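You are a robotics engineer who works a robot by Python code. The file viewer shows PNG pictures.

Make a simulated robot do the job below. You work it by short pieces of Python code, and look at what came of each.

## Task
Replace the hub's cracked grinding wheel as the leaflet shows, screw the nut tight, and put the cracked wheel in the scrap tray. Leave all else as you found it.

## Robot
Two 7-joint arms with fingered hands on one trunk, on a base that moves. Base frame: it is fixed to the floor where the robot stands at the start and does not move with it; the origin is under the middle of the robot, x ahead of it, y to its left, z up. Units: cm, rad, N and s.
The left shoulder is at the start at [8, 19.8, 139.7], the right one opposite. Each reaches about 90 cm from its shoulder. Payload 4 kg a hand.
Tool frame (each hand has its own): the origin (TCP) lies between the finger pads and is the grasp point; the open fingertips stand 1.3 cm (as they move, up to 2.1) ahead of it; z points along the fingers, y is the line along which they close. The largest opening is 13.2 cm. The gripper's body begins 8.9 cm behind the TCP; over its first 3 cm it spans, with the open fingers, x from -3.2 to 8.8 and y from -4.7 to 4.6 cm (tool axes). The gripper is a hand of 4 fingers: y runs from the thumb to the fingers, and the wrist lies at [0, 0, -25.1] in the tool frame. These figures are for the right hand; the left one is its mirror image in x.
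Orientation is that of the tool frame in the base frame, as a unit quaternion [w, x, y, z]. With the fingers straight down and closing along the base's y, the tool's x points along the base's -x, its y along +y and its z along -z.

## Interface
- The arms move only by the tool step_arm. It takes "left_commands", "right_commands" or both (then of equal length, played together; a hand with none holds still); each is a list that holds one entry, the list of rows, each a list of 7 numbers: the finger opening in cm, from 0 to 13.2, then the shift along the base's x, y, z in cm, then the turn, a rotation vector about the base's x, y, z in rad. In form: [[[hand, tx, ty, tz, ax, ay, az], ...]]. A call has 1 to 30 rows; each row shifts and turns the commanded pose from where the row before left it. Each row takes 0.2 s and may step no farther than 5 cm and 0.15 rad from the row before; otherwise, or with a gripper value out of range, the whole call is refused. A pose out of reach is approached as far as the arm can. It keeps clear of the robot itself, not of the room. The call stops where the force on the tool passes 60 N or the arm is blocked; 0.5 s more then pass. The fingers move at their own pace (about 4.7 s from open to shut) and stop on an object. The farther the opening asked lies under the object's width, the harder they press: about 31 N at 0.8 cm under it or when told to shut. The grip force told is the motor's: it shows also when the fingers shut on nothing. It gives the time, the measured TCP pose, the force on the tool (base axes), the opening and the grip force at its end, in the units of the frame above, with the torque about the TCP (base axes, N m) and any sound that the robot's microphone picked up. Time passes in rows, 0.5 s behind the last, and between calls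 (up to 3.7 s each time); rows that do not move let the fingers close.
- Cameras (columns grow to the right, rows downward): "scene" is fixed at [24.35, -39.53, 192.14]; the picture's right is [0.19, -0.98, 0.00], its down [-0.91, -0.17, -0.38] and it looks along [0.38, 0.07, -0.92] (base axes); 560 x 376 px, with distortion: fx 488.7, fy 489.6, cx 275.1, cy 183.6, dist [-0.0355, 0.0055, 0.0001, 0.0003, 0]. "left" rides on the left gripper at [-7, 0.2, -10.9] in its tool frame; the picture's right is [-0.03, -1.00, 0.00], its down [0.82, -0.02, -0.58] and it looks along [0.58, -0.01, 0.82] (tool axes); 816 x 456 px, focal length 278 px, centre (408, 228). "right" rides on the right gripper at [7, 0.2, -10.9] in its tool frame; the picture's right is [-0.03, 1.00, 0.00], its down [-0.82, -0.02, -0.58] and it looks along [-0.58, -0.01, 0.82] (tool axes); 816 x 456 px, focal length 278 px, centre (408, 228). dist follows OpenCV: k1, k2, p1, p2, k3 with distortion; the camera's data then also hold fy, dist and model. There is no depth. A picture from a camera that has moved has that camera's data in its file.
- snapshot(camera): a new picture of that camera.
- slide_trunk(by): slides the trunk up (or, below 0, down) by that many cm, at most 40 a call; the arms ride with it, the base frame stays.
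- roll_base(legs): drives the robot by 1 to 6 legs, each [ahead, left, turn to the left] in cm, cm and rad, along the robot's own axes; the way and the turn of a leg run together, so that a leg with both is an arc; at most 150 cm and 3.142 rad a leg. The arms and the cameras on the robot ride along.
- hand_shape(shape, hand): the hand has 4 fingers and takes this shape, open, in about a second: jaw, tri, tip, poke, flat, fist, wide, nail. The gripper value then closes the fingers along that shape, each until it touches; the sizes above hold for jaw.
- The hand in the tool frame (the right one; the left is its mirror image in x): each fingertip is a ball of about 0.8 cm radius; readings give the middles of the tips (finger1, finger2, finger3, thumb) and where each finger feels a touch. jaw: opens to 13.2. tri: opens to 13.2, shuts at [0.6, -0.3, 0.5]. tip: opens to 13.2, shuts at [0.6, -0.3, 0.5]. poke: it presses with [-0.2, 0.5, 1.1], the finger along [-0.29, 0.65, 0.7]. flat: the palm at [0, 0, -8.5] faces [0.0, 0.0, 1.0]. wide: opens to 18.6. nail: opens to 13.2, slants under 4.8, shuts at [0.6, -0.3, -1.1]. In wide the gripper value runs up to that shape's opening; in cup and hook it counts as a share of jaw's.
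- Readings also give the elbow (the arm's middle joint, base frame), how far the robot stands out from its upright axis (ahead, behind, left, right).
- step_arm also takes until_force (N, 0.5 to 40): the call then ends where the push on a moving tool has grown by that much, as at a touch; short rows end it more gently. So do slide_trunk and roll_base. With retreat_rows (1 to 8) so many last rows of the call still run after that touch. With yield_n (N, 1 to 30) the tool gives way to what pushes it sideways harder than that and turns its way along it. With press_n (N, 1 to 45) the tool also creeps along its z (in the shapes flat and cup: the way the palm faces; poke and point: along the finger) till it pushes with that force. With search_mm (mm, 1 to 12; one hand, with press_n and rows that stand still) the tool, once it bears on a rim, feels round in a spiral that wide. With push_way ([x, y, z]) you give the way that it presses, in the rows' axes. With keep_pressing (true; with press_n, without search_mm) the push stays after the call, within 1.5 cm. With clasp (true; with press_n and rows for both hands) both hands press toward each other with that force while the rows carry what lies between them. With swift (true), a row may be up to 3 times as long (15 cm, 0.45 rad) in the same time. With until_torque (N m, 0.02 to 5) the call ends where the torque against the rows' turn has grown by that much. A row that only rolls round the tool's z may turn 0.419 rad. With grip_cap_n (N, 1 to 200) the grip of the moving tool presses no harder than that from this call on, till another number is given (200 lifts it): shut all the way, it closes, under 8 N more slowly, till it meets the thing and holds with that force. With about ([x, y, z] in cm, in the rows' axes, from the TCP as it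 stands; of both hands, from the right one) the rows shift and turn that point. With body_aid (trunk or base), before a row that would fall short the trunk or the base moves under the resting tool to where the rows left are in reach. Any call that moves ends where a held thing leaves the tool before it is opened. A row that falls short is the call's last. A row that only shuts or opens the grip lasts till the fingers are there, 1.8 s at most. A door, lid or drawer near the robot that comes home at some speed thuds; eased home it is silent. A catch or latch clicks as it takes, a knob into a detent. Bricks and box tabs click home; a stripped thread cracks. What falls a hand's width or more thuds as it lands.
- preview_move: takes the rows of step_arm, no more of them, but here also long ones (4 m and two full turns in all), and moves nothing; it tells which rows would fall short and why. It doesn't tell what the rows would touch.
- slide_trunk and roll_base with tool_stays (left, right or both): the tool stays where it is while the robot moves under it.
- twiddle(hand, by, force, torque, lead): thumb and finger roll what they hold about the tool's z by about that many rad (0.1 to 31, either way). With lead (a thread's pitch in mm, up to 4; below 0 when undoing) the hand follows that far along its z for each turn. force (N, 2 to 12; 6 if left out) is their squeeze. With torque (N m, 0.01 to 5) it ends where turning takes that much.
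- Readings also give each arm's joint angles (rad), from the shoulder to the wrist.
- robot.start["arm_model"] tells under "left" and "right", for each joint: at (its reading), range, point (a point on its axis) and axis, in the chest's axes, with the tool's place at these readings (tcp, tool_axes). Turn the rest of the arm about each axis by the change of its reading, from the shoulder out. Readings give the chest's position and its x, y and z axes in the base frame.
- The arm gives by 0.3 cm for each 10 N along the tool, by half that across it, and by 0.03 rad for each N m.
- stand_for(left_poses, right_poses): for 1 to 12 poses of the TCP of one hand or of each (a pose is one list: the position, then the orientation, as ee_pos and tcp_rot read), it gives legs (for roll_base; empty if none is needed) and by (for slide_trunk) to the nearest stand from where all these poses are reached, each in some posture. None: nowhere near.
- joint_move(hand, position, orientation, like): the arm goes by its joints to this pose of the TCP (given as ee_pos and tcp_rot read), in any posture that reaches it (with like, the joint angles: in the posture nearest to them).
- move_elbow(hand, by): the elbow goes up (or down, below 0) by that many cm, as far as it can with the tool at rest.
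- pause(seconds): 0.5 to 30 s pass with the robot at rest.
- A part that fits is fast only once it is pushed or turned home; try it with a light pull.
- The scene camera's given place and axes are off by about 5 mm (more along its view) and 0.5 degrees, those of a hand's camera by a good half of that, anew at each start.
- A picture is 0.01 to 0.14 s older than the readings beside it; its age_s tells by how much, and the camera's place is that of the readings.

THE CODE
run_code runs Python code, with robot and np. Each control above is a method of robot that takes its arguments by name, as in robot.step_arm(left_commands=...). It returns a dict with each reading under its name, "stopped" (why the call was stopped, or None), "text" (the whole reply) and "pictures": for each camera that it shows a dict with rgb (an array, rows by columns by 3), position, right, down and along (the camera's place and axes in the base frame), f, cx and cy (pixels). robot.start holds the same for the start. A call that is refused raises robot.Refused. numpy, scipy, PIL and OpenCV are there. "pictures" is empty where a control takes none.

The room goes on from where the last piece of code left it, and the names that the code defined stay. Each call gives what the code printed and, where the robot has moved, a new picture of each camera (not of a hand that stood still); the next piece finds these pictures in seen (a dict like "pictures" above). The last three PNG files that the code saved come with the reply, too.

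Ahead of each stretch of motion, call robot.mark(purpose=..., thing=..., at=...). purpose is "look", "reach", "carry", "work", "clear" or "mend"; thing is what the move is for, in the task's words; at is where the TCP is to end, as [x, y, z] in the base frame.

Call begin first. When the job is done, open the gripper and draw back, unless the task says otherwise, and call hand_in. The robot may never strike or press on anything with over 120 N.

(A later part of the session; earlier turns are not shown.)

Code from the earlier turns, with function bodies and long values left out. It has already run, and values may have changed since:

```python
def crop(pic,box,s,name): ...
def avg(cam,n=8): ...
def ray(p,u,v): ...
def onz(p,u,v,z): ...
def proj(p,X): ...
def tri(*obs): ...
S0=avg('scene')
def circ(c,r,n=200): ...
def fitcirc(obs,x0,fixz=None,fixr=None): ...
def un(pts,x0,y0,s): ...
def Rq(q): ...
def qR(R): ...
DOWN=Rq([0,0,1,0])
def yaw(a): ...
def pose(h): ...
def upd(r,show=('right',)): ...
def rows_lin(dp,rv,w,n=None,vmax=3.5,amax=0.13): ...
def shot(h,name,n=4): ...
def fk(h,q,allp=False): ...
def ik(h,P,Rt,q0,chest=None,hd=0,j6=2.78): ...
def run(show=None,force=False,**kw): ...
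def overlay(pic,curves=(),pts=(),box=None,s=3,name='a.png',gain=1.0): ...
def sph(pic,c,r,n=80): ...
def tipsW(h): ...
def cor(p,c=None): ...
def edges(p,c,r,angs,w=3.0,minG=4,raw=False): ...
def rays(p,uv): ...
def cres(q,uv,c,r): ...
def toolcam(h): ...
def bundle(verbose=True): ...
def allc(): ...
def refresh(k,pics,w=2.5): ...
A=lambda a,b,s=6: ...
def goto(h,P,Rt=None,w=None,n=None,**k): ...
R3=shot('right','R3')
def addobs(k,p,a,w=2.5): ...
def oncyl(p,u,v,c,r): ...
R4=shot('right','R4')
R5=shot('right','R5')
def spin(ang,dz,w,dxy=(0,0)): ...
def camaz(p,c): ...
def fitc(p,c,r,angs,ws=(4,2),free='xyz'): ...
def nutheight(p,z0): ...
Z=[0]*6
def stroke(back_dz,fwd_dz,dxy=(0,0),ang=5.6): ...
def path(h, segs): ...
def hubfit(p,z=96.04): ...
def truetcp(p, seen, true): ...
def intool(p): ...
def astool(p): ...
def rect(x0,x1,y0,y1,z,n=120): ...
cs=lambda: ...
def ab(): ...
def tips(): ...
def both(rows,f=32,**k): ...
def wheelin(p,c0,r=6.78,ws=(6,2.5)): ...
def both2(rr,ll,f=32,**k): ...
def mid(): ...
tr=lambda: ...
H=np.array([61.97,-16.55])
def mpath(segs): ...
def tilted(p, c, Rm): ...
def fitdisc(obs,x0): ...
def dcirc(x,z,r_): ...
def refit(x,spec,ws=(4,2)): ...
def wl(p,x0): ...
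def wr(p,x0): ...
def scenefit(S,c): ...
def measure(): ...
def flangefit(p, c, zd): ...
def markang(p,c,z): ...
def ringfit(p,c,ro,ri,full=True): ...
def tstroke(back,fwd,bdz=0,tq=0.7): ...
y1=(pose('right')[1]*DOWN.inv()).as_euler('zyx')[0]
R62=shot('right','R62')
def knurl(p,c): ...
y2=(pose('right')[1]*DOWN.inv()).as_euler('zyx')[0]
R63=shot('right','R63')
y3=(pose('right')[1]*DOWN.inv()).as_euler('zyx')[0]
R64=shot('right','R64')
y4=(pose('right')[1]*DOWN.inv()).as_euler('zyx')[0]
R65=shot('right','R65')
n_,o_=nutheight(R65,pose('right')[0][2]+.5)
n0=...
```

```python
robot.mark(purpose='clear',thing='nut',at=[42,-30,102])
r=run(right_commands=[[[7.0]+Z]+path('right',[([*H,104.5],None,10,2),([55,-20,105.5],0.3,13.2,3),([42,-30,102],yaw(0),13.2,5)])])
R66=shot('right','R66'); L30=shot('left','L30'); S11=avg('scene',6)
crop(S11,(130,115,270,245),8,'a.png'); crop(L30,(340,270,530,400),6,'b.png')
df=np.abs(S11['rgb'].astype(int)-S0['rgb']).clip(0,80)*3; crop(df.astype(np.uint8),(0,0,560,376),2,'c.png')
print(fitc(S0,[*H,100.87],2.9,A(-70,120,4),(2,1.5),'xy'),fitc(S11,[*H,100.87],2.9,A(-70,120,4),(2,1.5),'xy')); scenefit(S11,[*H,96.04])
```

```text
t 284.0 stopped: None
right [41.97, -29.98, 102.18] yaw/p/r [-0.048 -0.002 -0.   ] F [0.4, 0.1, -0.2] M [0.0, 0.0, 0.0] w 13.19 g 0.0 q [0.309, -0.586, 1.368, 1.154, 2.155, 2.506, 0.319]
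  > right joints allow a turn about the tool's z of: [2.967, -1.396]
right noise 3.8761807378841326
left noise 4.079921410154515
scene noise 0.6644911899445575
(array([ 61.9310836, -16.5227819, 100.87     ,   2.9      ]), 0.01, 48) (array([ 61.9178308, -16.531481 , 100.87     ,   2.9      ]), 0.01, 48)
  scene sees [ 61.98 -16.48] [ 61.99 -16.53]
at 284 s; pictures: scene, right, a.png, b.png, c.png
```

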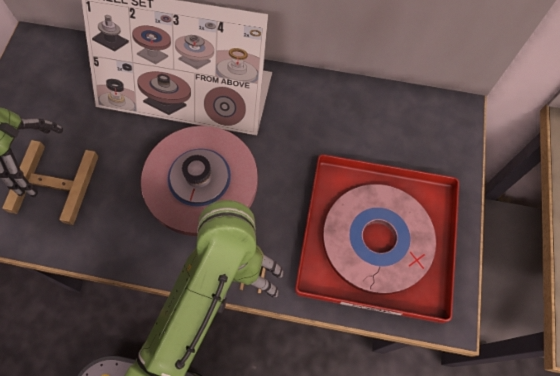

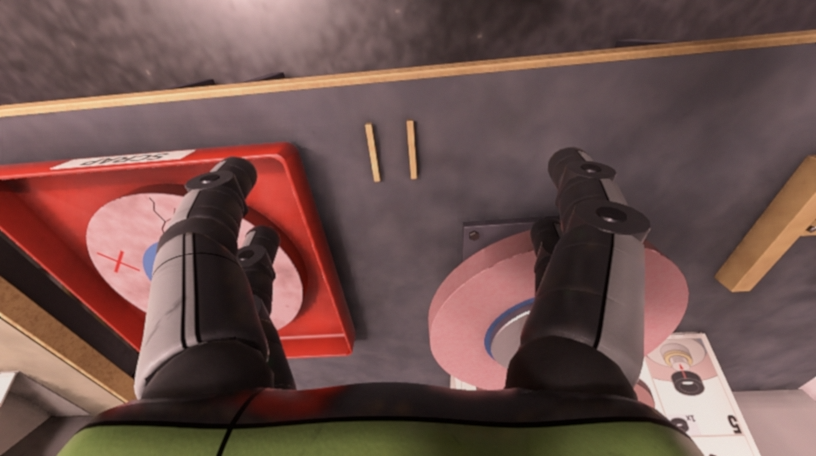

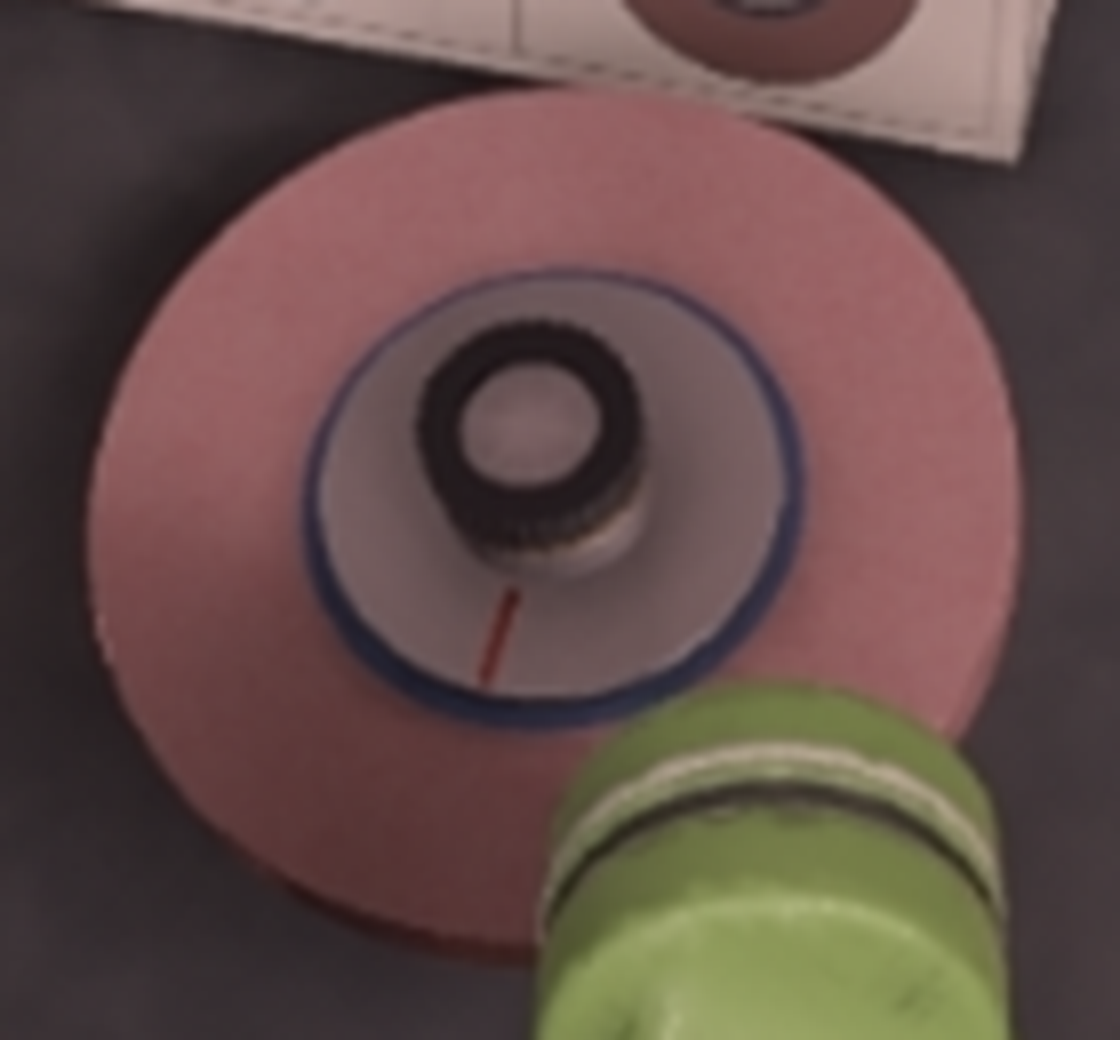

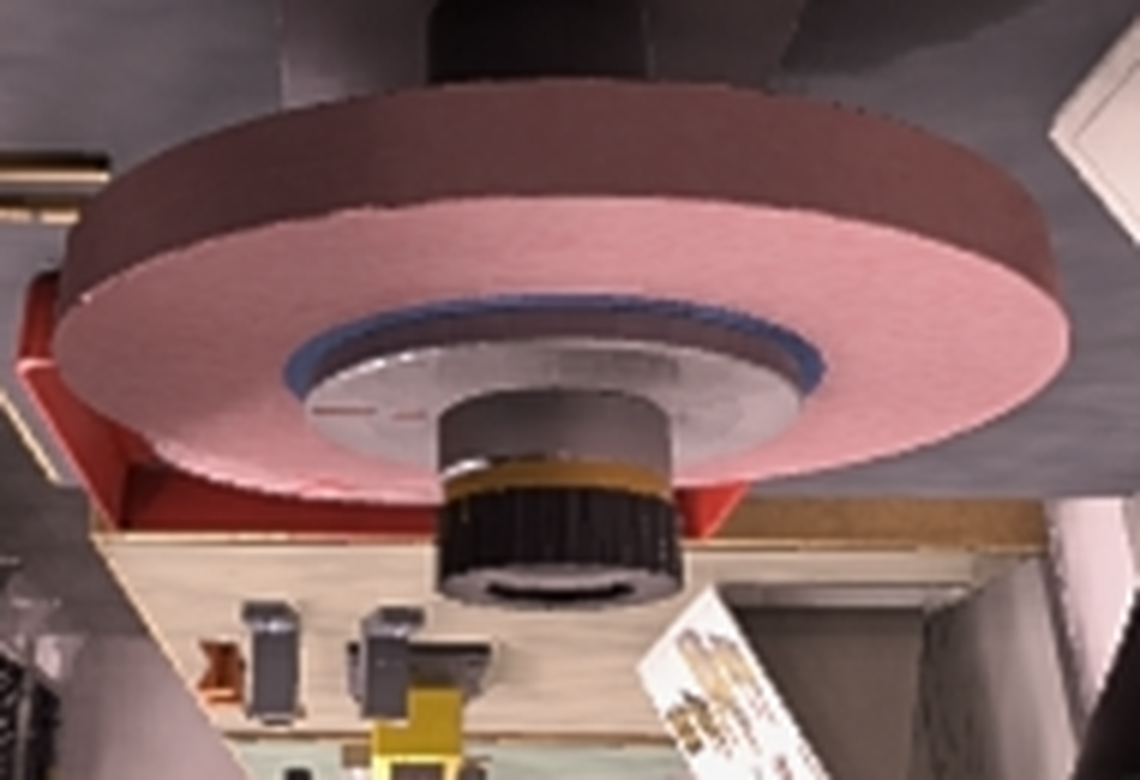

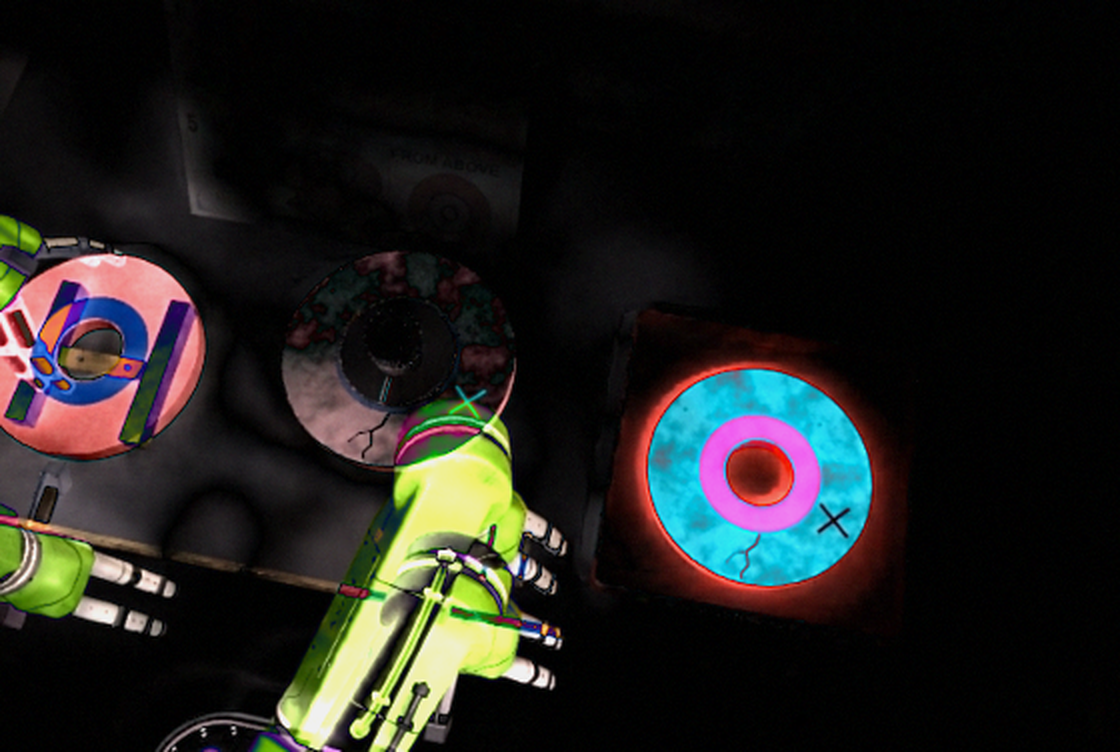

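Request:
hand_in()

```text
Handed in.
```

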